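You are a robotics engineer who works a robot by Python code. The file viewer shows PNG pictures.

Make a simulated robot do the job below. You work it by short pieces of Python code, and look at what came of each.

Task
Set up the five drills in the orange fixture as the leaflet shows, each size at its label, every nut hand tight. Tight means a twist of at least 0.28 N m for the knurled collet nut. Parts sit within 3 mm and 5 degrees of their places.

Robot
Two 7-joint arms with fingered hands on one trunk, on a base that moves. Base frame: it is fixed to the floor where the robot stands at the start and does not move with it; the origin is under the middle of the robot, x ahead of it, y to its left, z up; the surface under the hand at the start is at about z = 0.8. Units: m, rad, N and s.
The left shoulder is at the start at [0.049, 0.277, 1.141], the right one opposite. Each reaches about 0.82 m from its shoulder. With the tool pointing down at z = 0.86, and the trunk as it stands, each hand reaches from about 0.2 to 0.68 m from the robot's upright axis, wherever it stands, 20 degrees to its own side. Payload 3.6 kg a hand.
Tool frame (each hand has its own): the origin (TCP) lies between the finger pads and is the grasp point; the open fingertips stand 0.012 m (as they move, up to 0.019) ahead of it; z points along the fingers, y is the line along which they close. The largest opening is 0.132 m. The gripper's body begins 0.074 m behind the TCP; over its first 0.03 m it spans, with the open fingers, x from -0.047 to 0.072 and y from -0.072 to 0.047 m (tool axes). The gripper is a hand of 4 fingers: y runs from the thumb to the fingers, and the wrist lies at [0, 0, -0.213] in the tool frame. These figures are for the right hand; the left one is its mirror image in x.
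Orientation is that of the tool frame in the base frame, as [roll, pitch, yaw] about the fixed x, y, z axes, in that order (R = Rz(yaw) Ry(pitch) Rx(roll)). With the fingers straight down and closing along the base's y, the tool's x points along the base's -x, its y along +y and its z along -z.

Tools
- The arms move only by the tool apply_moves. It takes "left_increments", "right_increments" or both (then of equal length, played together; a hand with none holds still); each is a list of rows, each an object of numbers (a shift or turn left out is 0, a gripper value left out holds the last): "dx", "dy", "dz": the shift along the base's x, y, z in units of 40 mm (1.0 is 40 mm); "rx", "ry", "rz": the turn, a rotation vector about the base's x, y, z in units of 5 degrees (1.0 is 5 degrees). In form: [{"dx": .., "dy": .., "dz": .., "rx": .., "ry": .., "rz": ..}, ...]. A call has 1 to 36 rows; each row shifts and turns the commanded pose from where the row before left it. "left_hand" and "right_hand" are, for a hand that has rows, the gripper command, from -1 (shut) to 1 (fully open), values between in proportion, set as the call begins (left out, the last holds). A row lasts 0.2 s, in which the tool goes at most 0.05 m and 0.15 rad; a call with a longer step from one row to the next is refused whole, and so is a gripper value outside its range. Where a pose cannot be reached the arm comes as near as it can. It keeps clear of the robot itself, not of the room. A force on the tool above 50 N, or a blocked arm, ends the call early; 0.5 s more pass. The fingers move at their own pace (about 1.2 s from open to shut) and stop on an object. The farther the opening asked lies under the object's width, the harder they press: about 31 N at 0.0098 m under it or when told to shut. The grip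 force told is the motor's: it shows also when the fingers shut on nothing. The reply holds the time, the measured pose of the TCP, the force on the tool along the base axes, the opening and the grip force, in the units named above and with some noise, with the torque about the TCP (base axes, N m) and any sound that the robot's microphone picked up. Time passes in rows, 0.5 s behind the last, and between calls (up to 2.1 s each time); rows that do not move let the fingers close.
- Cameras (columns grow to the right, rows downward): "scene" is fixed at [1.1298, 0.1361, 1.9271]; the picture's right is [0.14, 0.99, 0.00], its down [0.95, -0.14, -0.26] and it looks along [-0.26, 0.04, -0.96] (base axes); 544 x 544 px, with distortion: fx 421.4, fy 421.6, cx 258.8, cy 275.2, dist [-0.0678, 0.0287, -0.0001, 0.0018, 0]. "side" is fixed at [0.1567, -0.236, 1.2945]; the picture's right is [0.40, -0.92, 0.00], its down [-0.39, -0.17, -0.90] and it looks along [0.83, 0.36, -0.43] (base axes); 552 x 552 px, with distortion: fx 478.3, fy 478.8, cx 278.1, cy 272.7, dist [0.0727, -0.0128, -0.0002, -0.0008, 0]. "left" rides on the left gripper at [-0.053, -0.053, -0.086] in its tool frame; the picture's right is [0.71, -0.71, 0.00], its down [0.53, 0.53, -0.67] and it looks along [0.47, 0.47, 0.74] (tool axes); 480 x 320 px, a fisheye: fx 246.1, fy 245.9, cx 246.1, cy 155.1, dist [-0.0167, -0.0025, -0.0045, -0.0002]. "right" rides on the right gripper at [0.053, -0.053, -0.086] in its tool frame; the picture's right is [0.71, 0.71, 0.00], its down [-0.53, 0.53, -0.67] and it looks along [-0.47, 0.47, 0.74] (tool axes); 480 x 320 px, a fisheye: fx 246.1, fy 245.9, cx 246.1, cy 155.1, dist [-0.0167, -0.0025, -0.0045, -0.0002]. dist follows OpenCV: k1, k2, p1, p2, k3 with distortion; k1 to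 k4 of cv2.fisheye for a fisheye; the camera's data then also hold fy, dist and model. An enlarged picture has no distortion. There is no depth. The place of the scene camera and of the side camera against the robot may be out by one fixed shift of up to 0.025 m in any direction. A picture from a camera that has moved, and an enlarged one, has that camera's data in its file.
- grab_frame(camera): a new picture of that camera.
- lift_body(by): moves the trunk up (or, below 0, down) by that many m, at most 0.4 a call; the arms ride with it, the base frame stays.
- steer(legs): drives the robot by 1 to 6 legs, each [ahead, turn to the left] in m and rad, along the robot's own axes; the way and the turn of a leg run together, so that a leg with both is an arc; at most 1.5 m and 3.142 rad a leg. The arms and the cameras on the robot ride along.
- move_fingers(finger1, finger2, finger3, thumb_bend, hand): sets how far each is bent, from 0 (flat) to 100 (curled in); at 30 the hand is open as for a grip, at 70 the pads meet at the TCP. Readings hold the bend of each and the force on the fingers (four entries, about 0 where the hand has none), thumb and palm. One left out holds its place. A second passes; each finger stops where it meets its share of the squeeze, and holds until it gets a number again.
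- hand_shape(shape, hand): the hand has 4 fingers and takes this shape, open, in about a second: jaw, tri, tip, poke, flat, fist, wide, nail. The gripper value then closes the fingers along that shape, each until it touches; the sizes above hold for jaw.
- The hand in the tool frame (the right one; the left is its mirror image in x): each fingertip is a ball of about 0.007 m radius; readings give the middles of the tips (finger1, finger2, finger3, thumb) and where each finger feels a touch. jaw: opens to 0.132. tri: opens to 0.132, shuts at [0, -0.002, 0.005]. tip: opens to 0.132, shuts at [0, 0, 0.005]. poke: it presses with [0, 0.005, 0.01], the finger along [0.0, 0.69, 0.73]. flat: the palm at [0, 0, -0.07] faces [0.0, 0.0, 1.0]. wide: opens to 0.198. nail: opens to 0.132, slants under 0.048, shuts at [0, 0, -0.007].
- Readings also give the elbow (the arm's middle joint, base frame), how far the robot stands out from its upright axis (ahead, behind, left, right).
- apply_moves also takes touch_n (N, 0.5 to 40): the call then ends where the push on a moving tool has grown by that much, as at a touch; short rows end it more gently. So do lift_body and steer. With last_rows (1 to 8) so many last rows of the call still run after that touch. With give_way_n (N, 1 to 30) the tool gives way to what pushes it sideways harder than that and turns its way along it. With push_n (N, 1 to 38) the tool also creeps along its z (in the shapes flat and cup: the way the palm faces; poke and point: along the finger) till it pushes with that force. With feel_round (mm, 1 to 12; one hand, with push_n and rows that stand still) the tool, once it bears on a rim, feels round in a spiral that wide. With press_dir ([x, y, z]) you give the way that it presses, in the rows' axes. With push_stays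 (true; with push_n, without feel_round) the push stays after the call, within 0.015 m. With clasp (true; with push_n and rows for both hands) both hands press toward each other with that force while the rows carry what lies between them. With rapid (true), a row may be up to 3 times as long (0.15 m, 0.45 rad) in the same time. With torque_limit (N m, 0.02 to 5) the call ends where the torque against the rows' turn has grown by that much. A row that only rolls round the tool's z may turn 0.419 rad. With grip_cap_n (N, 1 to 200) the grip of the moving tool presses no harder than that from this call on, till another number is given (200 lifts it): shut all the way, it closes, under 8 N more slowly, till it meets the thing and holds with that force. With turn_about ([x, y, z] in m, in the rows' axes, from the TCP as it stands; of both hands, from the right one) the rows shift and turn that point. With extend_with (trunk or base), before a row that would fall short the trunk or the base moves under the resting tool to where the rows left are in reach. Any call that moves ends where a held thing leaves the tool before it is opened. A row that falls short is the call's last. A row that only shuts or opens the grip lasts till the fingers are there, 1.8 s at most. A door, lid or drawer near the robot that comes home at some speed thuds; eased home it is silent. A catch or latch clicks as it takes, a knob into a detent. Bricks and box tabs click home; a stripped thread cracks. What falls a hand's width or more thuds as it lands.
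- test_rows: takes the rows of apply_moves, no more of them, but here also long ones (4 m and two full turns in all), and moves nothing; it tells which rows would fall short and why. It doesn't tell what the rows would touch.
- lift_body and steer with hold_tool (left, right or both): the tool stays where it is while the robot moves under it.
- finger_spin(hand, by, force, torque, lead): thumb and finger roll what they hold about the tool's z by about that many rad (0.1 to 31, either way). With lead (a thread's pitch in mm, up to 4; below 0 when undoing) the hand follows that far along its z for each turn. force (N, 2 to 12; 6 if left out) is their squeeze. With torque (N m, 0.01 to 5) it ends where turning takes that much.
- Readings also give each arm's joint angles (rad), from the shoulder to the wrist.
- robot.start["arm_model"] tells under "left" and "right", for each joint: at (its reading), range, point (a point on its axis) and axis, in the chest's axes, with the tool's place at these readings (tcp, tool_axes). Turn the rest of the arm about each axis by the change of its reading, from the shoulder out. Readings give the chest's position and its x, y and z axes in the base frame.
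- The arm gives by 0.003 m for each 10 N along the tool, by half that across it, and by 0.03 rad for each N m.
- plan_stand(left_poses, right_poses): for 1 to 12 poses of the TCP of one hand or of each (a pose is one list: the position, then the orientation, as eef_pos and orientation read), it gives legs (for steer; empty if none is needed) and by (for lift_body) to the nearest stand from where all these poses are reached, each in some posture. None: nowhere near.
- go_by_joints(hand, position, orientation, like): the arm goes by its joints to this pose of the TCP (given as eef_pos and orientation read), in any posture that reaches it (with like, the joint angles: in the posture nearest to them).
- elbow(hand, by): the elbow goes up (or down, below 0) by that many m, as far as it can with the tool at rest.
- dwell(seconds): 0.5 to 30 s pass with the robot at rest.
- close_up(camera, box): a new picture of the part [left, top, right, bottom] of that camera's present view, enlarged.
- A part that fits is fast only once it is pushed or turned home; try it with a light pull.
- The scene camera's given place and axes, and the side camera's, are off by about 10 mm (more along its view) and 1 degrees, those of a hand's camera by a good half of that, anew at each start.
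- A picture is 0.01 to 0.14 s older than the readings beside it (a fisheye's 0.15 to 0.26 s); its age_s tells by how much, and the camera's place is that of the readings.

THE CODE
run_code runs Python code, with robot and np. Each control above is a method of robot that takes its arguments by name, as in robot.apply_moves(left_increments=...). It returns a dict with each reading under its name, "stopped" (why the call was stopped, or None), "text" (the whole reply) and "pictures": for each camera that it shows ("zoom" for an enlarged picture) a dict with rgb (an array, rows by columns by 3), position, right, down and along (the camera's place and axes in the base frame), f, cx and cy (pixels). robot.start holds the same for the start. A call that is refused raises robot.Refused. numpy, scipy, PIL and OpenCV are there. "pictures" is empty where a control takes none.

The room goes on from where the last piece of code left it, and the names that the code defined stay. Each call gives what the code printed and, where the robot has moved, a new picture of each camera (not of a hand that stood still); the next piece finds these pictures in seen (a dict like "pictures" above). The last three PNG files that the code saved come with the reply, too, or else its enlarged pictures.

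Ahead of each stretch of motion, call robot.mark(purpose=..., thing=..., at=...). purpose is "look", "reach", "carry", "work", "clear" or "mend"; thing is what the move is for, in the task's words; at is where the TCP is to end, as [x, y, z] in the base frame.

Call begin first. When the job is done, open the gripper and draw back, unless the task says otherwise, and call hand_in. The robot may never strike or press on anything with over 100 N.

Request:
begin()

```text
The code runs in /workdir/runs/start0.
time_s: 0.0
left_eef_pos: [0.4285, 0.2169, 1.0927]
left_orientation: [3.141, -0.002, 3.14]
left_contact_force: [-0.3, 0.8, 1.4]
left_ft_torque: [-0.02, 0.0, -0.01]
left_opening: 0.1319
left_grip_force: 0.1
left_shape: jaw
left_bend: [30.0, 30.0, 30.0, 30.0]
left_finger forces: [0.1, 0.1, 0.0, 0.0, 0.0, 0.1]
left_fingertips: [[-0.0734, -0.0006, 0.0045], [0.0005, 0.0725, 0.0051], [0.0729, 0.0001, 0.0047], [0.0002, -0.0728, 0.0053]]
left_joint angles: [1.538, 1.014, -0.878, 1.805, -1.321, 1.937, -0.384]
left_elbow: [0.3009, 0.4534, 1.1969]
right_eef_pos: [0.4521, -0.1715, 1.1404]
right_orientation: [3.141, -0.001, 3.139]
right_contact_force: [0.2, 0.9, -0.8]
right_ft_torque: [-0.03, -0.01, 0.0]
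right_opening: 0.132
right_grip_force: 0.0
right_shape: jaw
right_bend: [30.0, 30.0, 30.0, 30.0]
right_finger forces: [0.0, 0.0, 0.1, 0.0, 0.0, 0.1]
right_fingertips: [[0.0728, -0.0005, 0.0046], [-0.0001, 0.0715, 0.004], [-0.0718, -0.0001, 0.0052], [0.0004, -0.0737, 0.0046]]
right_joint angles: [1.892, 0.949, -1.23, 1.576, -1.155, 1.806, 2.672]
right_elbow: [0.2999, -0.4105, 1.2781]
trunk travel left (down, up): [-0.4, 0.276]
robot x, y, heading: [-0.0011, 0.0005, -0.0]
stands out: [0.532, 0.251, 0.524, 0.471]
chest position: [0.0079, 0.0008, 1.1243]
chest axes: [[0.9992, 0.0, -0.039], [0.0, 1.0, 0.0], [0.039, 0.0, 0.9992]]
at 0 s; pictures: scene, right, left, side
```

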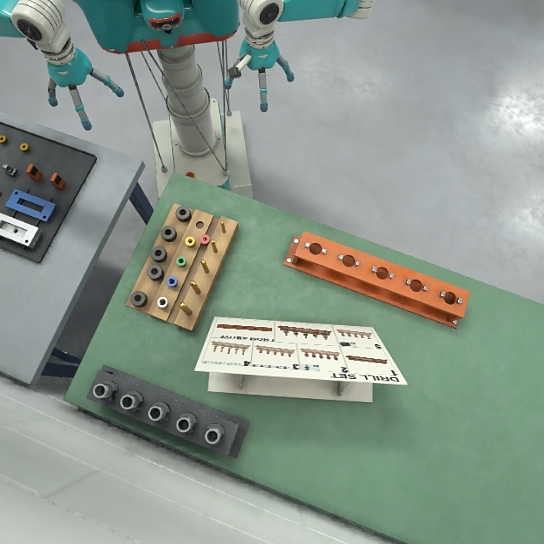

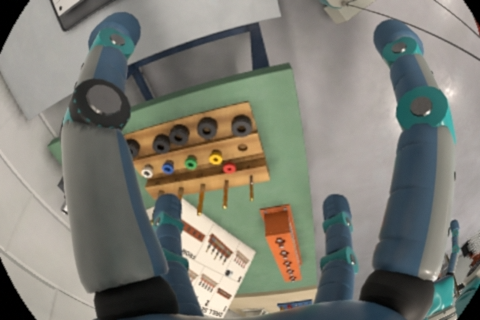

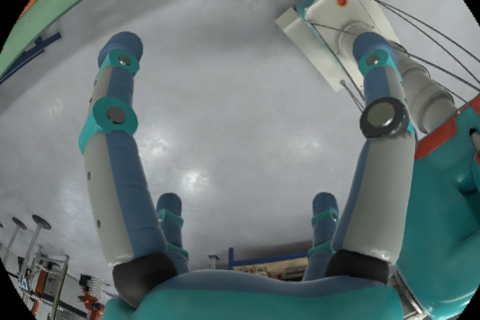

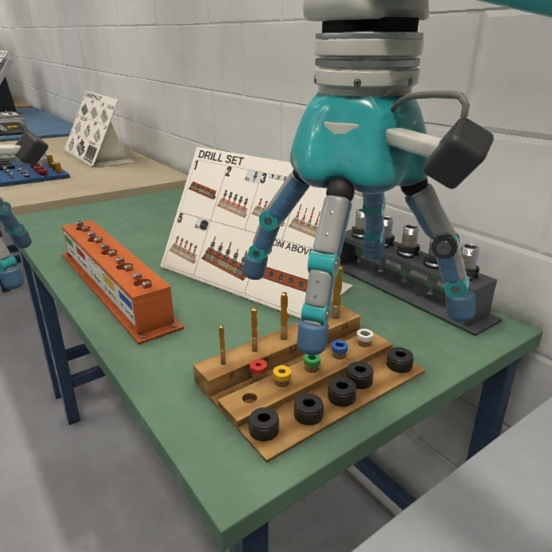

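```python
from PIL import Image
import cv2, json
def save(p, name):
    Image.fromarray(p['rgb'] if isinstance(p,dict) else p).save(name)
def cu(cam, box, name=None):
    r = robot.close_up(camera=cam, box=box)
    p = r['pictures']['zoom']
    if name: save(p,name)
    return p
print(robot.start.keys())
for k,v in robot.start['pictures'].items():
    print(k, {a:(b if a!='rgb' else b.shape) for a,b in v.items()})
z1=cu('side',[150,130,350,330],'a.png')
z2=cu('scene',[185,260,415,490],'b.png')
z3=cu('scene',[110,190,260,340],'c.png')
print({a:(b if a!='rgb' else b.shape) for a,b in z1.items()})
print(robot.start['arm_model'])
```

```text
dict_keys(['stopped', 'text', 'time_s', 'left_eef_pos', 'left_orientation', 'left_contact_force', 'left_ft_torque', 'left_opening', 'left_grip_force', 'left_shape', 'left_bend', 'left_finger forces', 'left_fingertips', 'left_joint angles', 'left_elbow', 'right_eef_pos', 'right_orientation', 'right_contact_force', 'right_ft_torque', 'right_opening', 'right_grip_force', 'right_shape', 'right_bend', 'right_finger forces', 'right_fingertips', 'right_joint angles', 'right_elbow', 'trunk travel left (down, up)', 'robot x, y, heading', 'stands out', 'chest position', 'chest axes', 'pictures', 'arm_model'])
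scene {'position': array([1.1298, 0.1361, 1.9271]), 'right': array([0.145 , 0.9894, 0.    ]), 'down': array([ 0.9548, -0.1399, -0.2622]), 'along': array([-0.2595,  0.038 , -0.965 ]), 'f': 421.4, 'cx': 258.8, 'cy': 275.2, 'fy': 421.6, 'dist': array([-0.0678,  0.0287, -0.0001,  0.0018,  0.    ]), 'model': 'radial', 'age_s': 0.028, 'rgb': (544, 544, 3)}
right {'position': array([ 0.3984, -0.2245,  1.2277]), 'right': array([-0.7069,  0.7073,  0.003 ]), 'down': array([0.5275, 0.5244, 0.6685]), 'along': array([ 0.4711,  0.4742, -0.7437]), 'f': 246.1, 'cx': 246.1, 'cy': 155.1, 'fy': 245.9, 'dist': array([-0.0167, -0.0025, -0.0045, -0.0002]), 'model': 'fisheye', 'age_s': 0.214, 'rgb': (320, 480, 3)}
left {'position': array([0.484 , 0.1646, 1.1769]), 'right': array([-7.060e-01, -7.082e-01, -4.000e-04]), 'down': array([-0.5269,  0.525 ,  0.6684]), 'along': array([-0.4732,  0.4721, -0.7438]), 'f': 246.1, 'cx': 246.1, 'cy': 155.1, 'fy': 245.9, 'dist': array([-0.0167, -0.0025, -0.0045, -0.0002]), 'model': 'fisheye', 'age_s': 0.16, 'rgb': (320, 480, 3)}
side {'position': array([ 0.1567, -0.236 ,  1.2945]), 'right': array([ 0.4015, -0.9159,  0.    ]), 'down': array([-0.39  , -0.171 , -0.9048]), 'along': array([ 0.8287,  0.3633, -0.4258]), 'f': 478.3, 'cx': 278.1, 'cy': 272.7, 'fy': 478.8, 'dist': array([ 0.0727, -0.0128, -0.0002, -0.0008,  0.    ]), 'model': 'radial', 'age_s': 0.04, 'rgb': (552, 552, 3)}
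{'position': array([ 0.1567, -0.236 ,  1.2945]), 'right': array([ 0.4015, -0.9159,  0.    ]), 'down': array([-0.39  , -0.171 , -0.9048]), 'along': array([ 0.8287,  0.3633, -0.4258]), 'f': 1326.4, 'cx': 352.9, 'cy': 393.0, 'age_s': 0.04, 'rgb': (552, 552, 3)}
{'left': {'at': [1.53781, 1.01491, -0.87877, 1.80432, -1.32174, 1.93662, -0.38467], 'range': [[-1.15192, 2.96706], [-0.40143, 2.56563], [-2.56563, 2.56563], [0.03491, 2.51327], [-2.86234, 2.86234], [-2.00713, 2.00713], [-3.00197, 3.00197]], 'point': [[0.0188, 0.2146, 0.0015], [0.0389, 0.2769, 0.0201], [0.1095, 0.3362, 0.036], [0.2897, 0.453, 0.0856], [0.3456, 0.3862, 0.1275], [0.4115, 0.2167, 0.2002], [0.4136, 0.2167, 0.1453]], 'axis': [[0.0003, -0.9553, -0.2955], [0.0321, -0.2954, 0.9548], [-0.7546, -0.6336, -0.1707], [0.3936, -0.2289, -0.8903], [-0.3363, 0.8655, -0.3712], [0.9262, 0.3753, 0.0361], [-0.039, 0.0, 0.9992]], 'slides': [False, False, False, False, False, False, False], 'tcp': [0.4198, 0.2167, -0.0125], 'tool_axes': [[-0.9992, 0.0, -0.039], [0.0, 1.0, 0.0], [0.039, 0.0, -0.9992]]}, 'right': {'at': [1.89229, 0.94946, -1.23046, 1.57656, -1.15523, 1.80676, 2.67262], 'range': [[-1.15192, 2.96706], [-0.40143, 2.56563], [-2.56563, 2.56563], [0.03491, 2.51327], [-2.86234, 2.86234], [-2.00713, 2.00713], [-3.00197, 3.00197]], 'point': [[0.0188, -0.2146, 0.0015], [0.0379, -0.2748, 0.0268], [0.1086, -0.3219, 0.0661], [0.2862, -0.4067, 0.1652], [0.348, -0.3413, 0.2006], [0.4323, -0.1715, 0.2497], [0.4344, -0.1715, 0.1947]], 'axis': [[-0.0003, -0.9553, 0.2955], [0.3169, -0.2804, -0.9061], [0.7552, -0.5034, 0.4199], [-0.4903, -0.0086, 0.8715], [0.4307, 0.8669, 0.2509], [-0.8911, 0.4525, -0.0336], [0.038, 0.0006, -0.9993]], 'slides': [False, False, False, False, False, False, False], 'tcp': [0.4404, -0.1714, 0.037], 'tool_axes':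 [[-0.9993, 0.0006, -0.038], [0.0006, 1.0, 0.0006], [0.038, 0.0006, -0.9993]]}}
at 0 s; pictures: a.png, b.png, c.png
```

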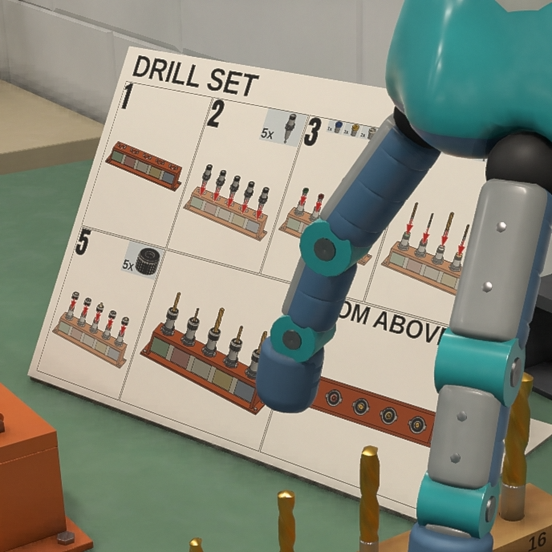

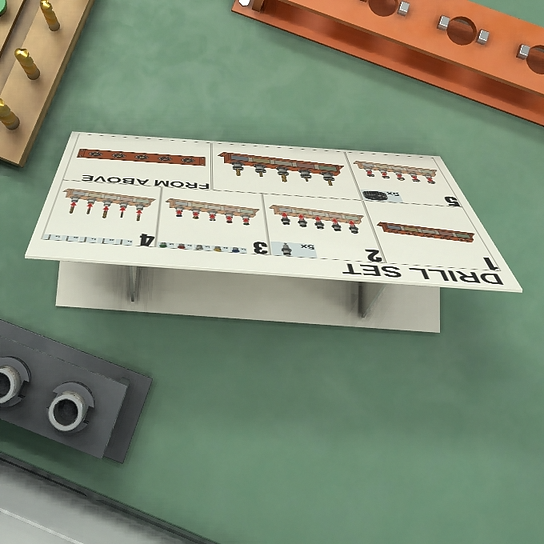

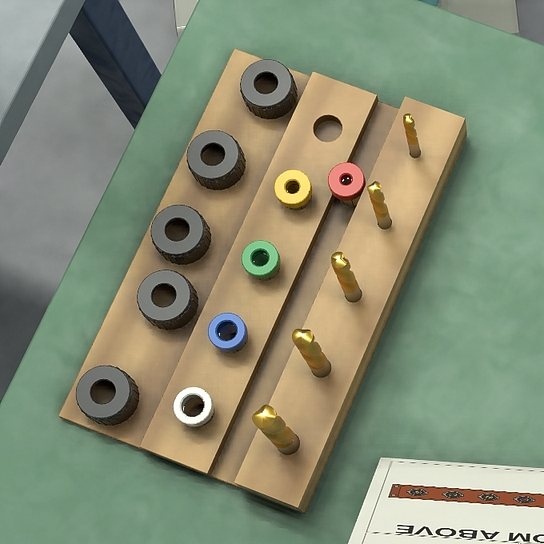

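```python
z=cu('side',[180,150,272,242],'a.png')
z=cu('side',[160,205,252,297],'b.png')
z=cu('side',[55,205,195,345],'c.png')
```

```text
at 0 s; pictures: a.png, b.png, c.png
```

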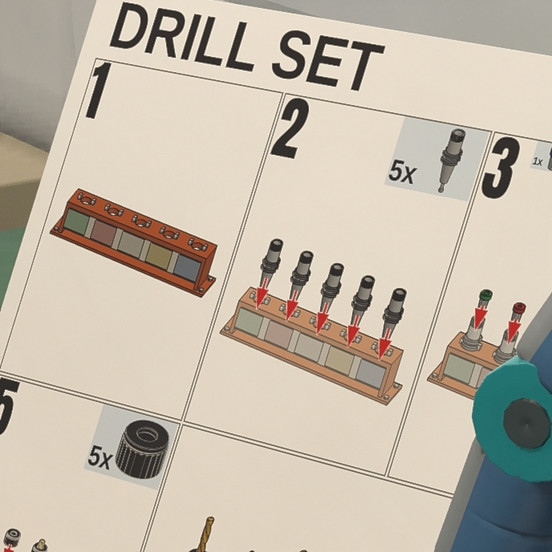

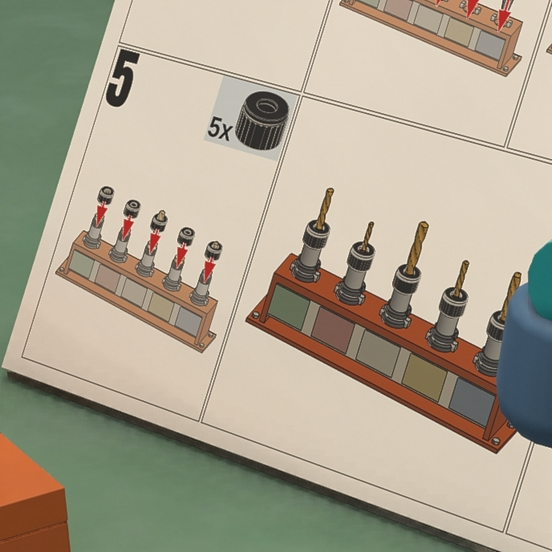

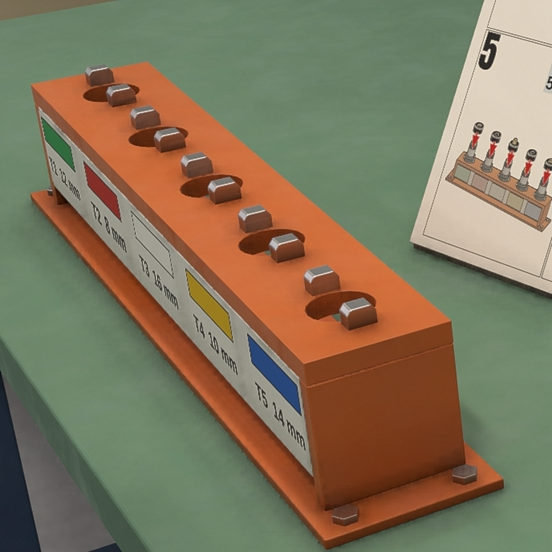

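```python
def rot180(p,name):
    Image.fromarray(p['rgb'][::-1,::-1]).resize((1000,1000),Image.LANCZOS).save(name)
rot180(cu('scene',[190,295,290,395]),'a.png')
rot180(cu('scene',[265,295,365,395]),'b.png')
z=cu('right',[140,180,300,320],'c.png')
```

```text
at 0 s; pictures: a.png, b.png, c.png
```

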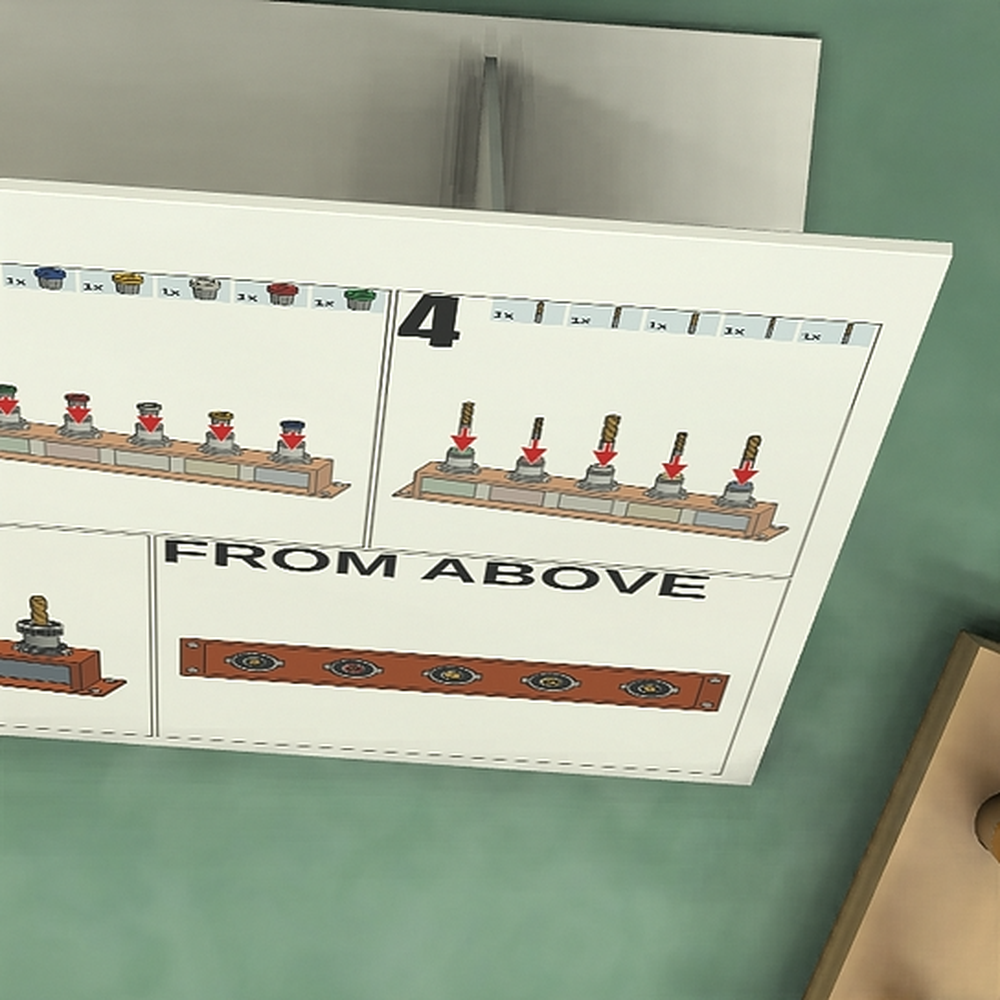

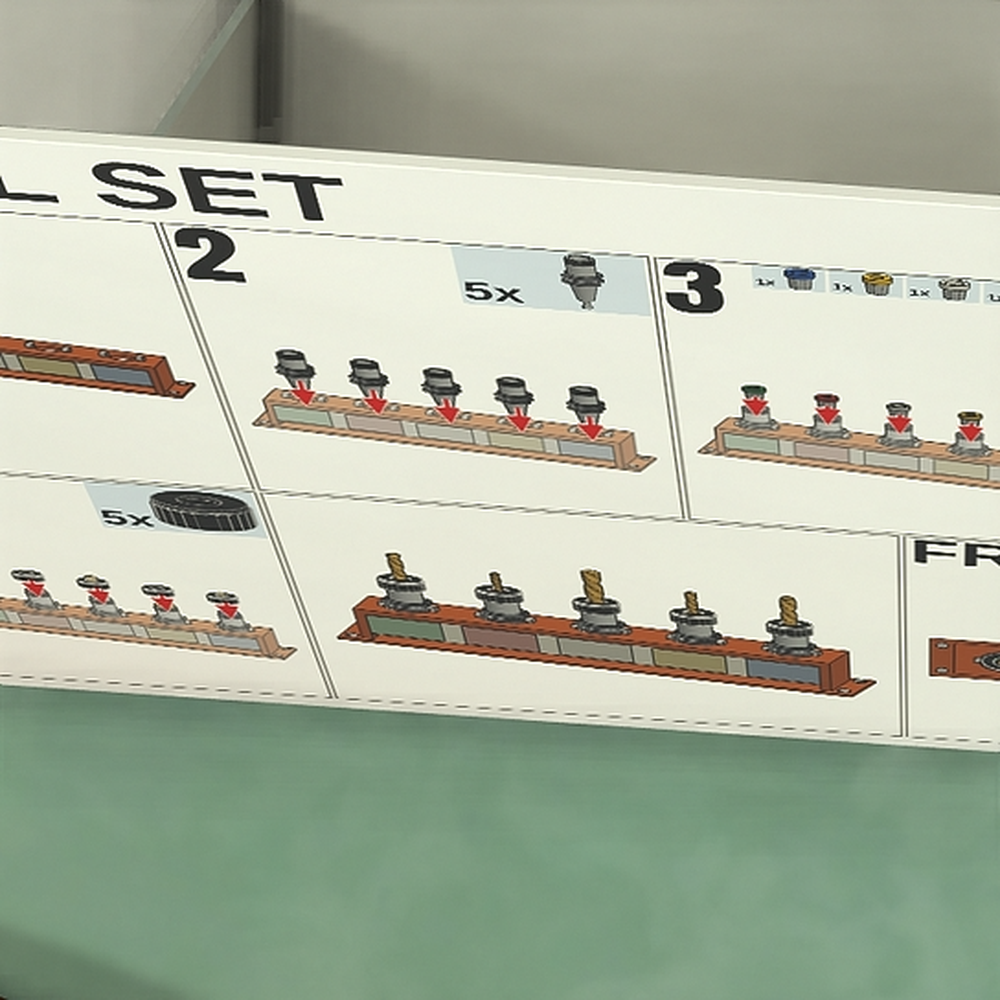

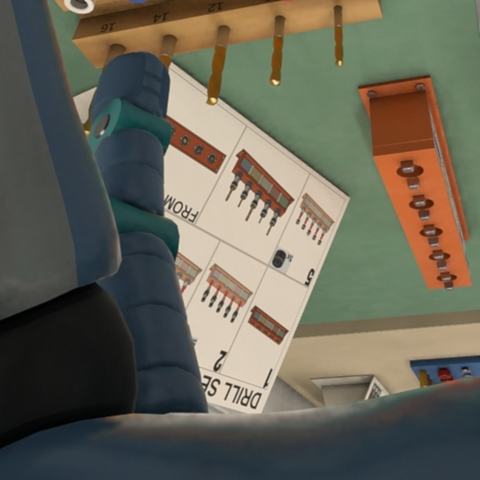

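```python
z=cu('scene',[80,335,260,515],'a.png')
z=cu('side',[340,190,510,360],'b.png')
z=cu('side',[185,255,435,505],'c.png')
```

```text
at 0 s; pictures: a.png, b.png, c.png
```

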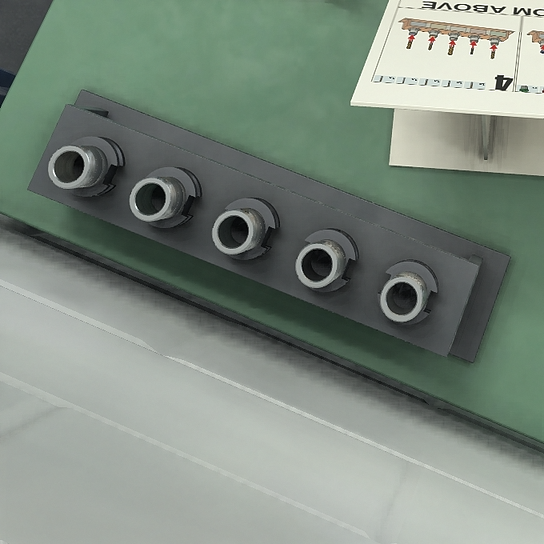

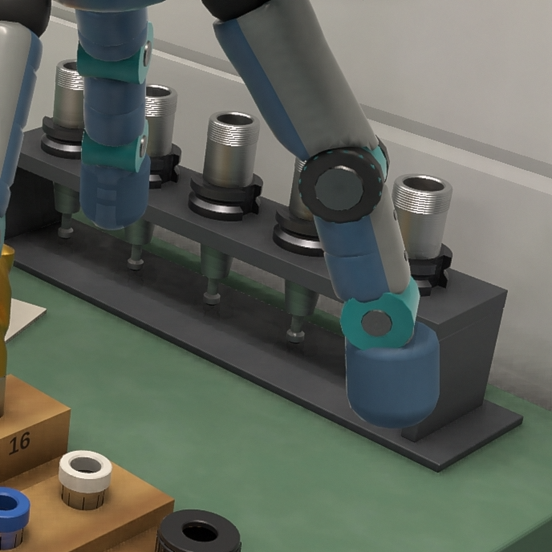

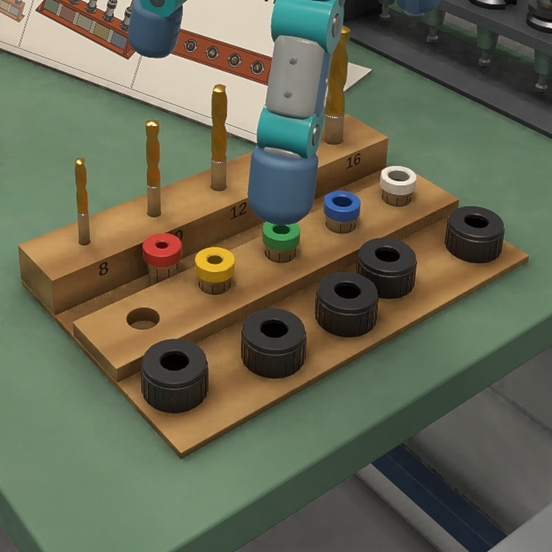

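```python
z=cu('scene',[85,355,176,446],'a.png')
z=cu('scene',[160,380,251,471],'b.png')
z=cu('scene',[278,180,478,380],'c.png')
```

```text
at 0 s; pictures: a.png, b.png, c.png
```

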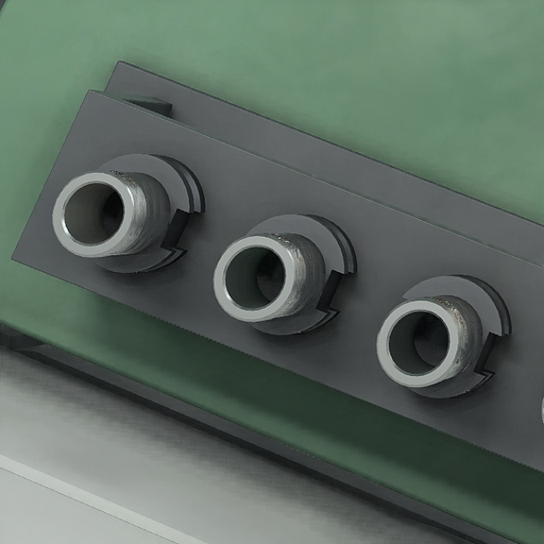

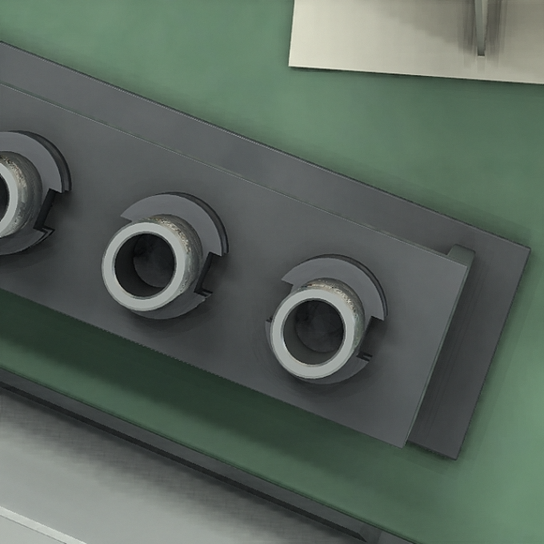

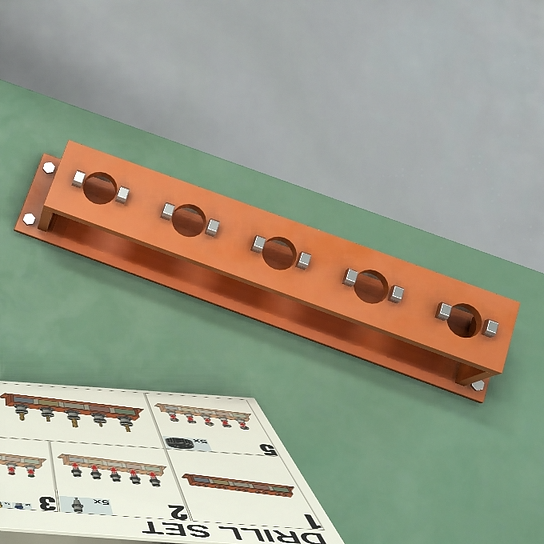

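```python
from scipy.spatial.transform import Rotation as Rot
from scipy.optimize import least_squares
np.set_printoptions(precision=4, suppress=True, linewidth=150)
def camR(p): 
    R=np.array([p['right'],p['down'],p['along']]).T
    U,_,Vt=np.linalg.svd(R); return U@Vt
def norm_xy(p,uv):
    uv=np.asarray(uv,float).reshape(-1,1,2)
    K=np.array([[p['f'],0,p['cx']],[0,p.get('fy',p['f']),p['cy']],[0,0,1]])
    if 'dist' in p and p.get('model')=='fisheye':
        return cv2.fisheye.undistortPoints(uv,K,np.array(p['dist'],float)).reshape(-1,2)
    if 'dist' in p:
        return cv2.undistortPoints(uv,K,np.array(p['dist'],float)).reshape(-1,2)
    return (uv.reshape(-1,2)-[p['cx'],p['cy']])/p['f']
def ray(p,uv):
    n=norm_xy(p,uv)[0]; d=camR(p)@np.array([n[0],n[1],1.]); return np.array(p['position'],float),d/np.linalg.norm(d)
def proj(p,X):
    X=np.asarray(X,float).reshape(-1,3); Xc=(X-p['position'])@camR(p)
    K=np.array([[p['f'],0,p['cx']],[0,p.get('fy',p['f']),p['cy']],[0,0,1]])
    if 'dist' in p and p.get('model')=='fisheye':
        r=np.hypot(Xc[:,0],Xc[:,1]); th=np.arctan2(r,Xc[:,2]); k=p['dist']
        td=th*(1+k[0]*th**2+k[1]*th**4+k[2]*th**6+k[3]*th**8)
        return np.c_[K[0,0]*td*Xc[:,0]/r+K[0,2],K[1,1]*td*Xc[:,1]/r+K[1,2]]
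    if 'dist' in p:
        return cv2.projectPoints(Xc.reshape(-1,1,3),np.zeros(3),np.zeros(3),K,np.array(p['dist'],float))[0].reshape(-1,2)
    return Xc[:,:2]/Xc[:,2:]*p['f']+[p['cx'],p['cy']]
def onz(p,uv,z):
    o,d=ray(p,uv); return o+d*(z-o[2])/d[2]
def tri(obs):
    A=np.zeros((3,3));b=np.zeros(3);rs=[ray(p,uv) for p,uv in obs]
    for o,d in rs:
        M=np.eye(3)-np.outer(d,d);A+=M;b+=M@o
    X=np.linalg.solve(A,b)
    return X,[round(float(np.linalg.norm(np.cross(X-o,d))),4) for o,d in rs]
P={}
P['sc_fix']=cu('scene',[278,180,478,380]); P['sd_fix']=cu('side',[55,205,195,345])
P['sc_tray']=cu('scene',[110,190,260,340]); P['sd_tray']=cu('side',[185,255,435,505])
P['sc_rack']=cu('scene',[80,335,260,515]); P['sd_rack']=cu('side',[340,190,510,360])
S0=robot.start['pictures']
for n,a,b in [('T5',(100,187),(340,304)),('T4',(189,219),(271,241)),('T3',(280,253),(211,186)),('T2',(371,286),(158,136)),('T1',(464,320),(111,93)),('c1',(68,141),(303,364)),('c2',(41,207),(451,321)),('bolt1',(49,168),(345,513)),('bolt2',(29,219),(464,471))]:
    print(n,*tri([(P['sc_fix'],a),(P['sd_fix'],b)]))
for n,a,b in [('nut1',(266,82),(174,359)),('nut2',(213,153),(273,327)),('nut3',(177,229),(347,289)),('nut4',(163,295),(387,254)),('nut5',(104,391),(476,220)),('red',(346,179),(162,245)),('yel',(292,186),(215,259)),('blue',(227,330),(342,200)),('white',(193,405),(398,176)),('hole',(328,128),(143,318)),('d8',(409,116),(80,159)),('d10',(374,184),(152,121)),('d12',(339,256),(219,86)),('corner',(235,49),(183,451))]:
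    print(n,*tri([(P['sc_tray'],a),(P['sd_tray'],b)]))
for n,a,b in [('h1',(69,167),(423,185)),('h3',(232,232),(233,119)),('h4',(317,265),(155,91))]:
    print(n,*tri([(P['sc_rack'],a),(P['sd_rack'],b)]))
for uv in [(172,173),(544,315),(65,399),(405,543),(145,162),(30,384),(0,120),(194,370),(408,384),(215,317),(372,327),(208,391),(373,402)]:
    print(uv,onz(S0['scene'],uv,0.8))
z=cu('scene',[20,20,160,160],'a.png');P['sc_rh0']=z
z=cu('scene',[200,0,320,120],'b.png');P['sc_lh0']=z
z=cu('right',[110,70,290,230],'c.png');P['rh_tray0']=z
```

```text
T5 [0.8022 0.3309 0.89  ] [0.0024, 0.0024]
T4 [0.847  0.4098 0.8904] [0.0025, 0.0025]
T3 [0.8928 0.4892 0.8902] [0.0024, 0.0024]
T2 [0.9373 0.567  0.8918] [0.0021, 0.0021]
T1 [0.982  0.6453 0.8922] [0.0021, 0.0021]
c1 [0.7493 0.3096 0.8875] [0.0015, 0.0015]
c2 [0.8123 0.2724 0.8876] [0.0009, 0.0009]
bolt1 [0.7485 0.2971 0.8114] [0.0019, 0.0019]
bolt2 [0.801  0.2668 0.8124] [0.002, 0.002]
nut1 [ 0.6222 -0.0081  0.8312] [0.0019, 0.0019]
nut2 [ 0.6753 -0.0545  0.8311] [0.0018, 0.0018]
nut3 [ 0.7327 -0.0873  0.8307] [0.0018, 0.0018]
nut4 [ 0.7833 -0.1021  0.8301] [0.0016, 0.0016]
nut5 [ 0.851  -0.1521  0.8303] [0.0024, 0.0024]
red [0.7153 0.0455 0.8404] [0.0022, 0.0022]
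yel [0.715  0.0041 0.8407] [0.0022, 0.0022]
blue [ 0.8208 -0.0555  0.841 ] [0.0023, 0.0023]
white [ 0.8734 -0.0856  0.8395] [0.0023, 0.0023]
hole [0.6626 0.0346 0.8186] [0.0021, 0.0021]
d8 [0.6999 0.1009 0.9072] [0.0031, 0.0031]
d10 [0.7517 0.0704 0.9174] [0.0029, 0.0029]
d12 [0.8043 0.0406 0.9269] [0.0031, 0.0031]
corner [ 0.5784 -0.0337  0.806 ] [0.0023, 0.0023]
h1 [ 1.0837 -0.226   0.9468] [0.0027, 0.0027]
h3 [ 1.1497 -0.1045  0.949 ] [0.0025, 0.0025]
h4 [ 1.1831 -0.0445  0.9495] [0.0042, 0.0042]
(172, 173) [ 0.4759 -0.0307  0.8   ]
(544, 315) [1.0539 0.9436 0.8   ]
(65, 399) [ 1.085  -0.3702  0.8   ]
(405, 543) [1.5423 0.4323 0.8   ]
(145, 162) [ 0.4261 -0.1089  0.8   ]
(30, 384) [ 1.0341 -0.4631  0.8   ]
(0, 120) [ 0.1998 -0.563   0.8   ]
(194, 370) [ 1.0572 -0.0254  0.8   ]
(408, 384) [1.1751 0.5236 0.8   ]
(215, 317) [0.9254 0.0463 0.8   ]
(372, 327) [1.014  0.4612 0.8   ]
(208, 391) [1.1155 0.0048 0.8   ]
(373, 402) [1.2055 0.423  0.8   ]
at 0 s; pictures: a.png, b.png, c.png
```

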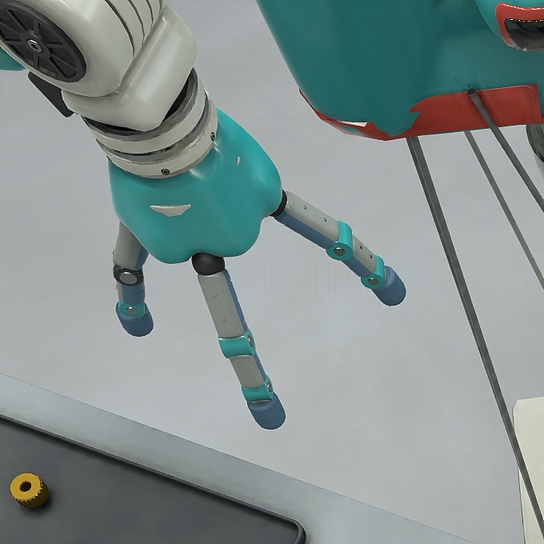

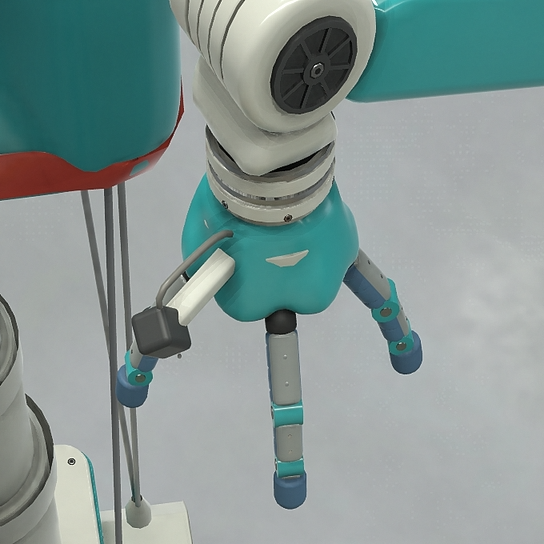

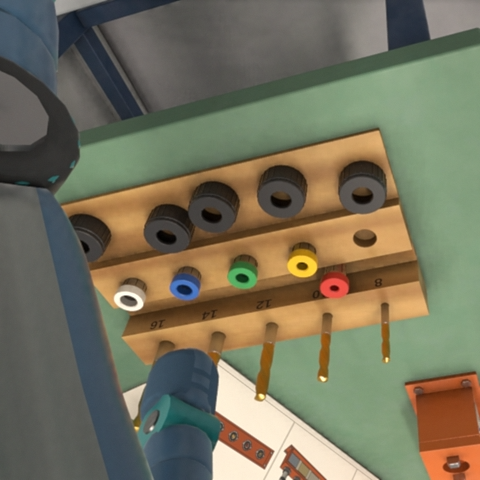

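```python
th=np.radians(-29.8); A_=np.array([np.cos(th),np.sin(th),0]); L_=np.array([-np.sin(th),np.cos(th),0])
def T2B(a,l,z): return a*A_+l*L_+np.array([0,0,z])
def B2T(X): X=np.asarray(X); return np.array([X@A_,X@L_,X[2]])
def down(yaw=0): return [np.pi,0,np.pi+th+yaw]
def ps(**k):
    try:
        r=robot.plan_stand(**k); print(r if not isinstance(r,dict) else {a:b for a,b in r.items() if a in('text','legs','by')})
    except robot.Refused as e: print('ref',e)
hs=[list(T2B(1.05,0.346+0.07*i,0.93))+down() for i in range(5)]
fx=[list(T2B(0.529,0.688+0.09*i,0.93))+down() for i in range(5)]
ps(right_poses=hs[:1]); ps(right_poses=hs); ps(right_poses=hs+fx); ps(left_poses=hs+fx); ps(right_poses=fx);ps(left_poses=hs[-1:])
z=cu('scene',[120,40,290,210],'a.png')
z=cu('left',[260,0,480,220],'b.png')
z=cu('side',[0,250,300,550],'c.png')
```

```text
{'text': 'legs: [[0.0, 0.518], [0.6047, 0.0], [0.0, 0.005]]\nby: 0.0', 'legs': [[0.0, 0.518], [0.6047, 0.0], [0.0, 0.005]], 'by': 0.0}
{'text': 'legs: [[0.0, 0.559], [0.7075, 0.0], [0.0, -0.035]]\nby: 0.0', 'legs': [[0.0, 0.559], [0.7075, 0.0], [0.0, -0.035]], 'by': 0.0}
{'text': 'legs: [[0.0, 0.559], [0.7075, 0.0], [0.0, -0.035]]\nby: 0.2', 'legs': [[0.0, 0.559], [0.7075, 0.0], [0.0, -0.035]], 'by': 0.2}
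{'text': 'legs: None\nby: None', 'legs': None, 'by': None}
{'text': 'legs: [[0.0, 0.909], [0.8551, 0.0], [0.0, -0.909]]\nby: 0.0', 'legs': [[0.0, 0.909], [0.8551, 0.0], [0.0, -0.909]], 'by': 0.0}
{'text': 'legs: [[0.0, 0.518], [0.6047, 0.0], [0.0, -2.089]]\nby: 0.0', 'legs': [[0.0, 0.518], [0.6047, 0.0], [0.0, -2.089]], 'by': 0.0}
at 0 s; pictures: scene, side, a.png, b.png, c.png
```

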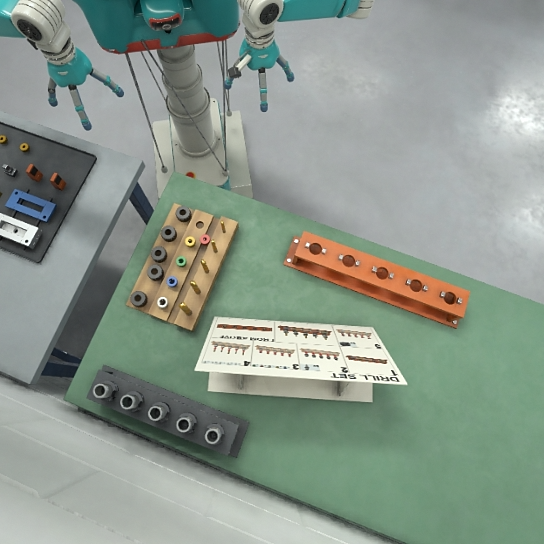

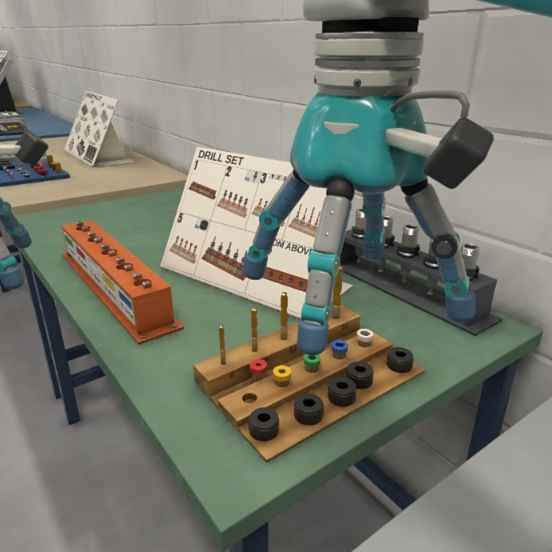

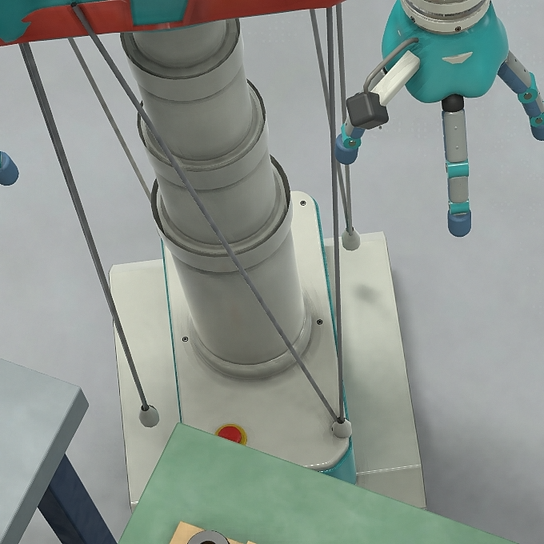

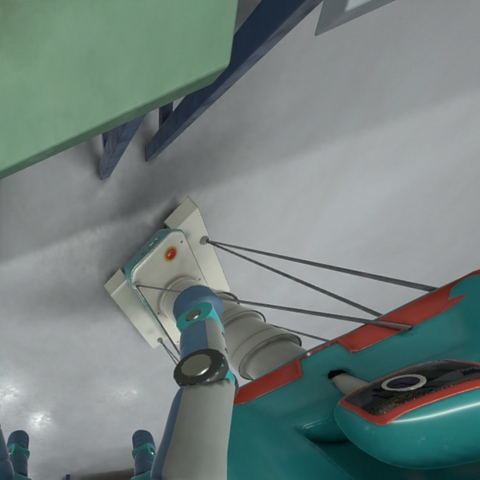

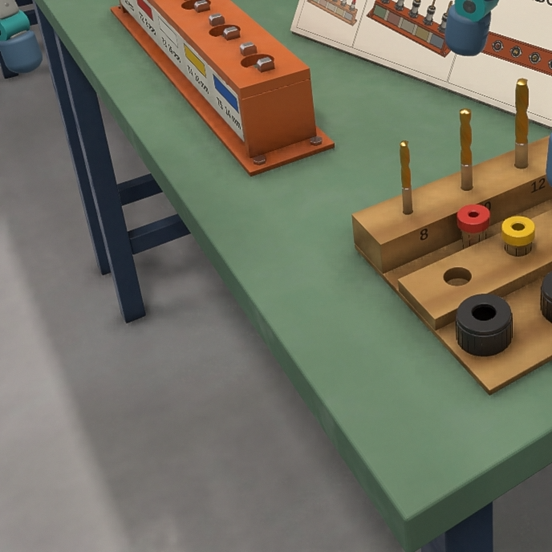

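```python
import time
P['sc_base']=cu('scene',[120,40,290,210]); P['lh_base']=cu('left',[260,0,480,220])
for n,a,b in [('ballFR',(149,416),(204,240)),('ballFL',(341,428),(136,286)),('ballRL',(350,240),(160,340)),('estop',(231,435),(171,254)),('top',(76,6),(409,327))]:
    print(n,*tri([(P['sc_base'],a),(P['lh_base'],b)]))
P['sc_leaf']=cu('scene',[185,260,415,490]); P['sd_leaf']=cu('side',[150,130,350,330])
for n,a,b in [('TL',(522,290),(129,46)),('BL',(440,155),(28,377))]:
    X,e=tri([(P['sc_leaf'],a),(P['sd_leaf'],b)]);print(n,X,e,B2T(X))
print('TR',B2T(onz(P['sc_leaf'],(25,257),X[2]*0+1.04)),'BR',B2T(onz(P['sc_leaf'],(71,131),0.8)))
def tips_world(r,hand='right'):
    R=Rot.from_euler('xyz',r[hand+'_orientation']).as_matrix()
    return np.array(r[hand+'_eef_pos'])+np.array(r[hand+'_fingertips'])@R.T
tw=tips_world(robot.start); tl=tips_world(robot.start,'left')
print(proj(P['sc_rh0'],tw)); print(proj(P['sc_lh0'],tl)); print(proj(S0['side'],tw)); print(proj(S0['right'],tw))
def overlay(p,Xs,name=None,scale=2,col=(255,0,0),lines=None,img=None):
    im=cv2.resize(p['rgb'],None,fx=scale,fy=scale,interpolation=cv2.INTER_CUBIC) if img is None else img
    for u in proj(p,Xs):
        if np.all(np.abs(u)<5000):
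            c=(u+0.5)*scale-0.5; cv2.circle(im,(int(round(c[0]*16)),int(round(c[1]*16))),24,col,-1,cv2.LINE_AA,4)
    if name: Image.fromarray(im).save(name)
    return im
P['sd_rh0']=cu('side',[220,140,500,360])
overlay(P['sd_rh0'],tw,'a.png');overlay(P['sc_rh0'],tw,'b.png');overlay(S0['right'],tw,'c.png')
```

```text
ballFR [ 0.1494 -0.1409  0.2787] [0.0014, 0.0014]
ballFL [0.1929 0.1199 0.2536] [0.0054, 0.0054]
ballRL [-0.0167  0.1685  0.3844] [0.0055, 0.0055]
estop [ 0.2022 -0.0308  0.2926] [0.004, 0.004]
top [ 0.1289 -0.06    0.9484] [0.0071, 0.0071]
TL [1.1652 0.4251 1.074 ] [0.0031, 0.0031] [0.7999 0.948  1.074 ]
BL [1.0161 0.4577 0.8094] [0.0035, 0.0035] [0.6543 0.9022 0.8094]
TR [0.9266 0.5423 1.04  ] BR [0.7794 0.4973 0.8   ]
[[235.4917 209.6374]
 [358.7911 294.7891]
 [243.8276 413.3457]
 [116.2789 324.1919]]
[[246.2836 490.8987]
 [359.5007 360.0982]
 [210.6384 266.8136]
 [ 96.1532 393.1039]]
[[331.3491 352.4572]
 [270.3728 278.5881]
 [385.6072 260.5747]
 [476.8984 320.1584]]
[[369.6926  47.9011]
 [322.3362 205.3875]
 [167.1043 203.8739]
 [117.9583  46.9743]]
at 0 s; pictures: a.png, b.png, c.png
```

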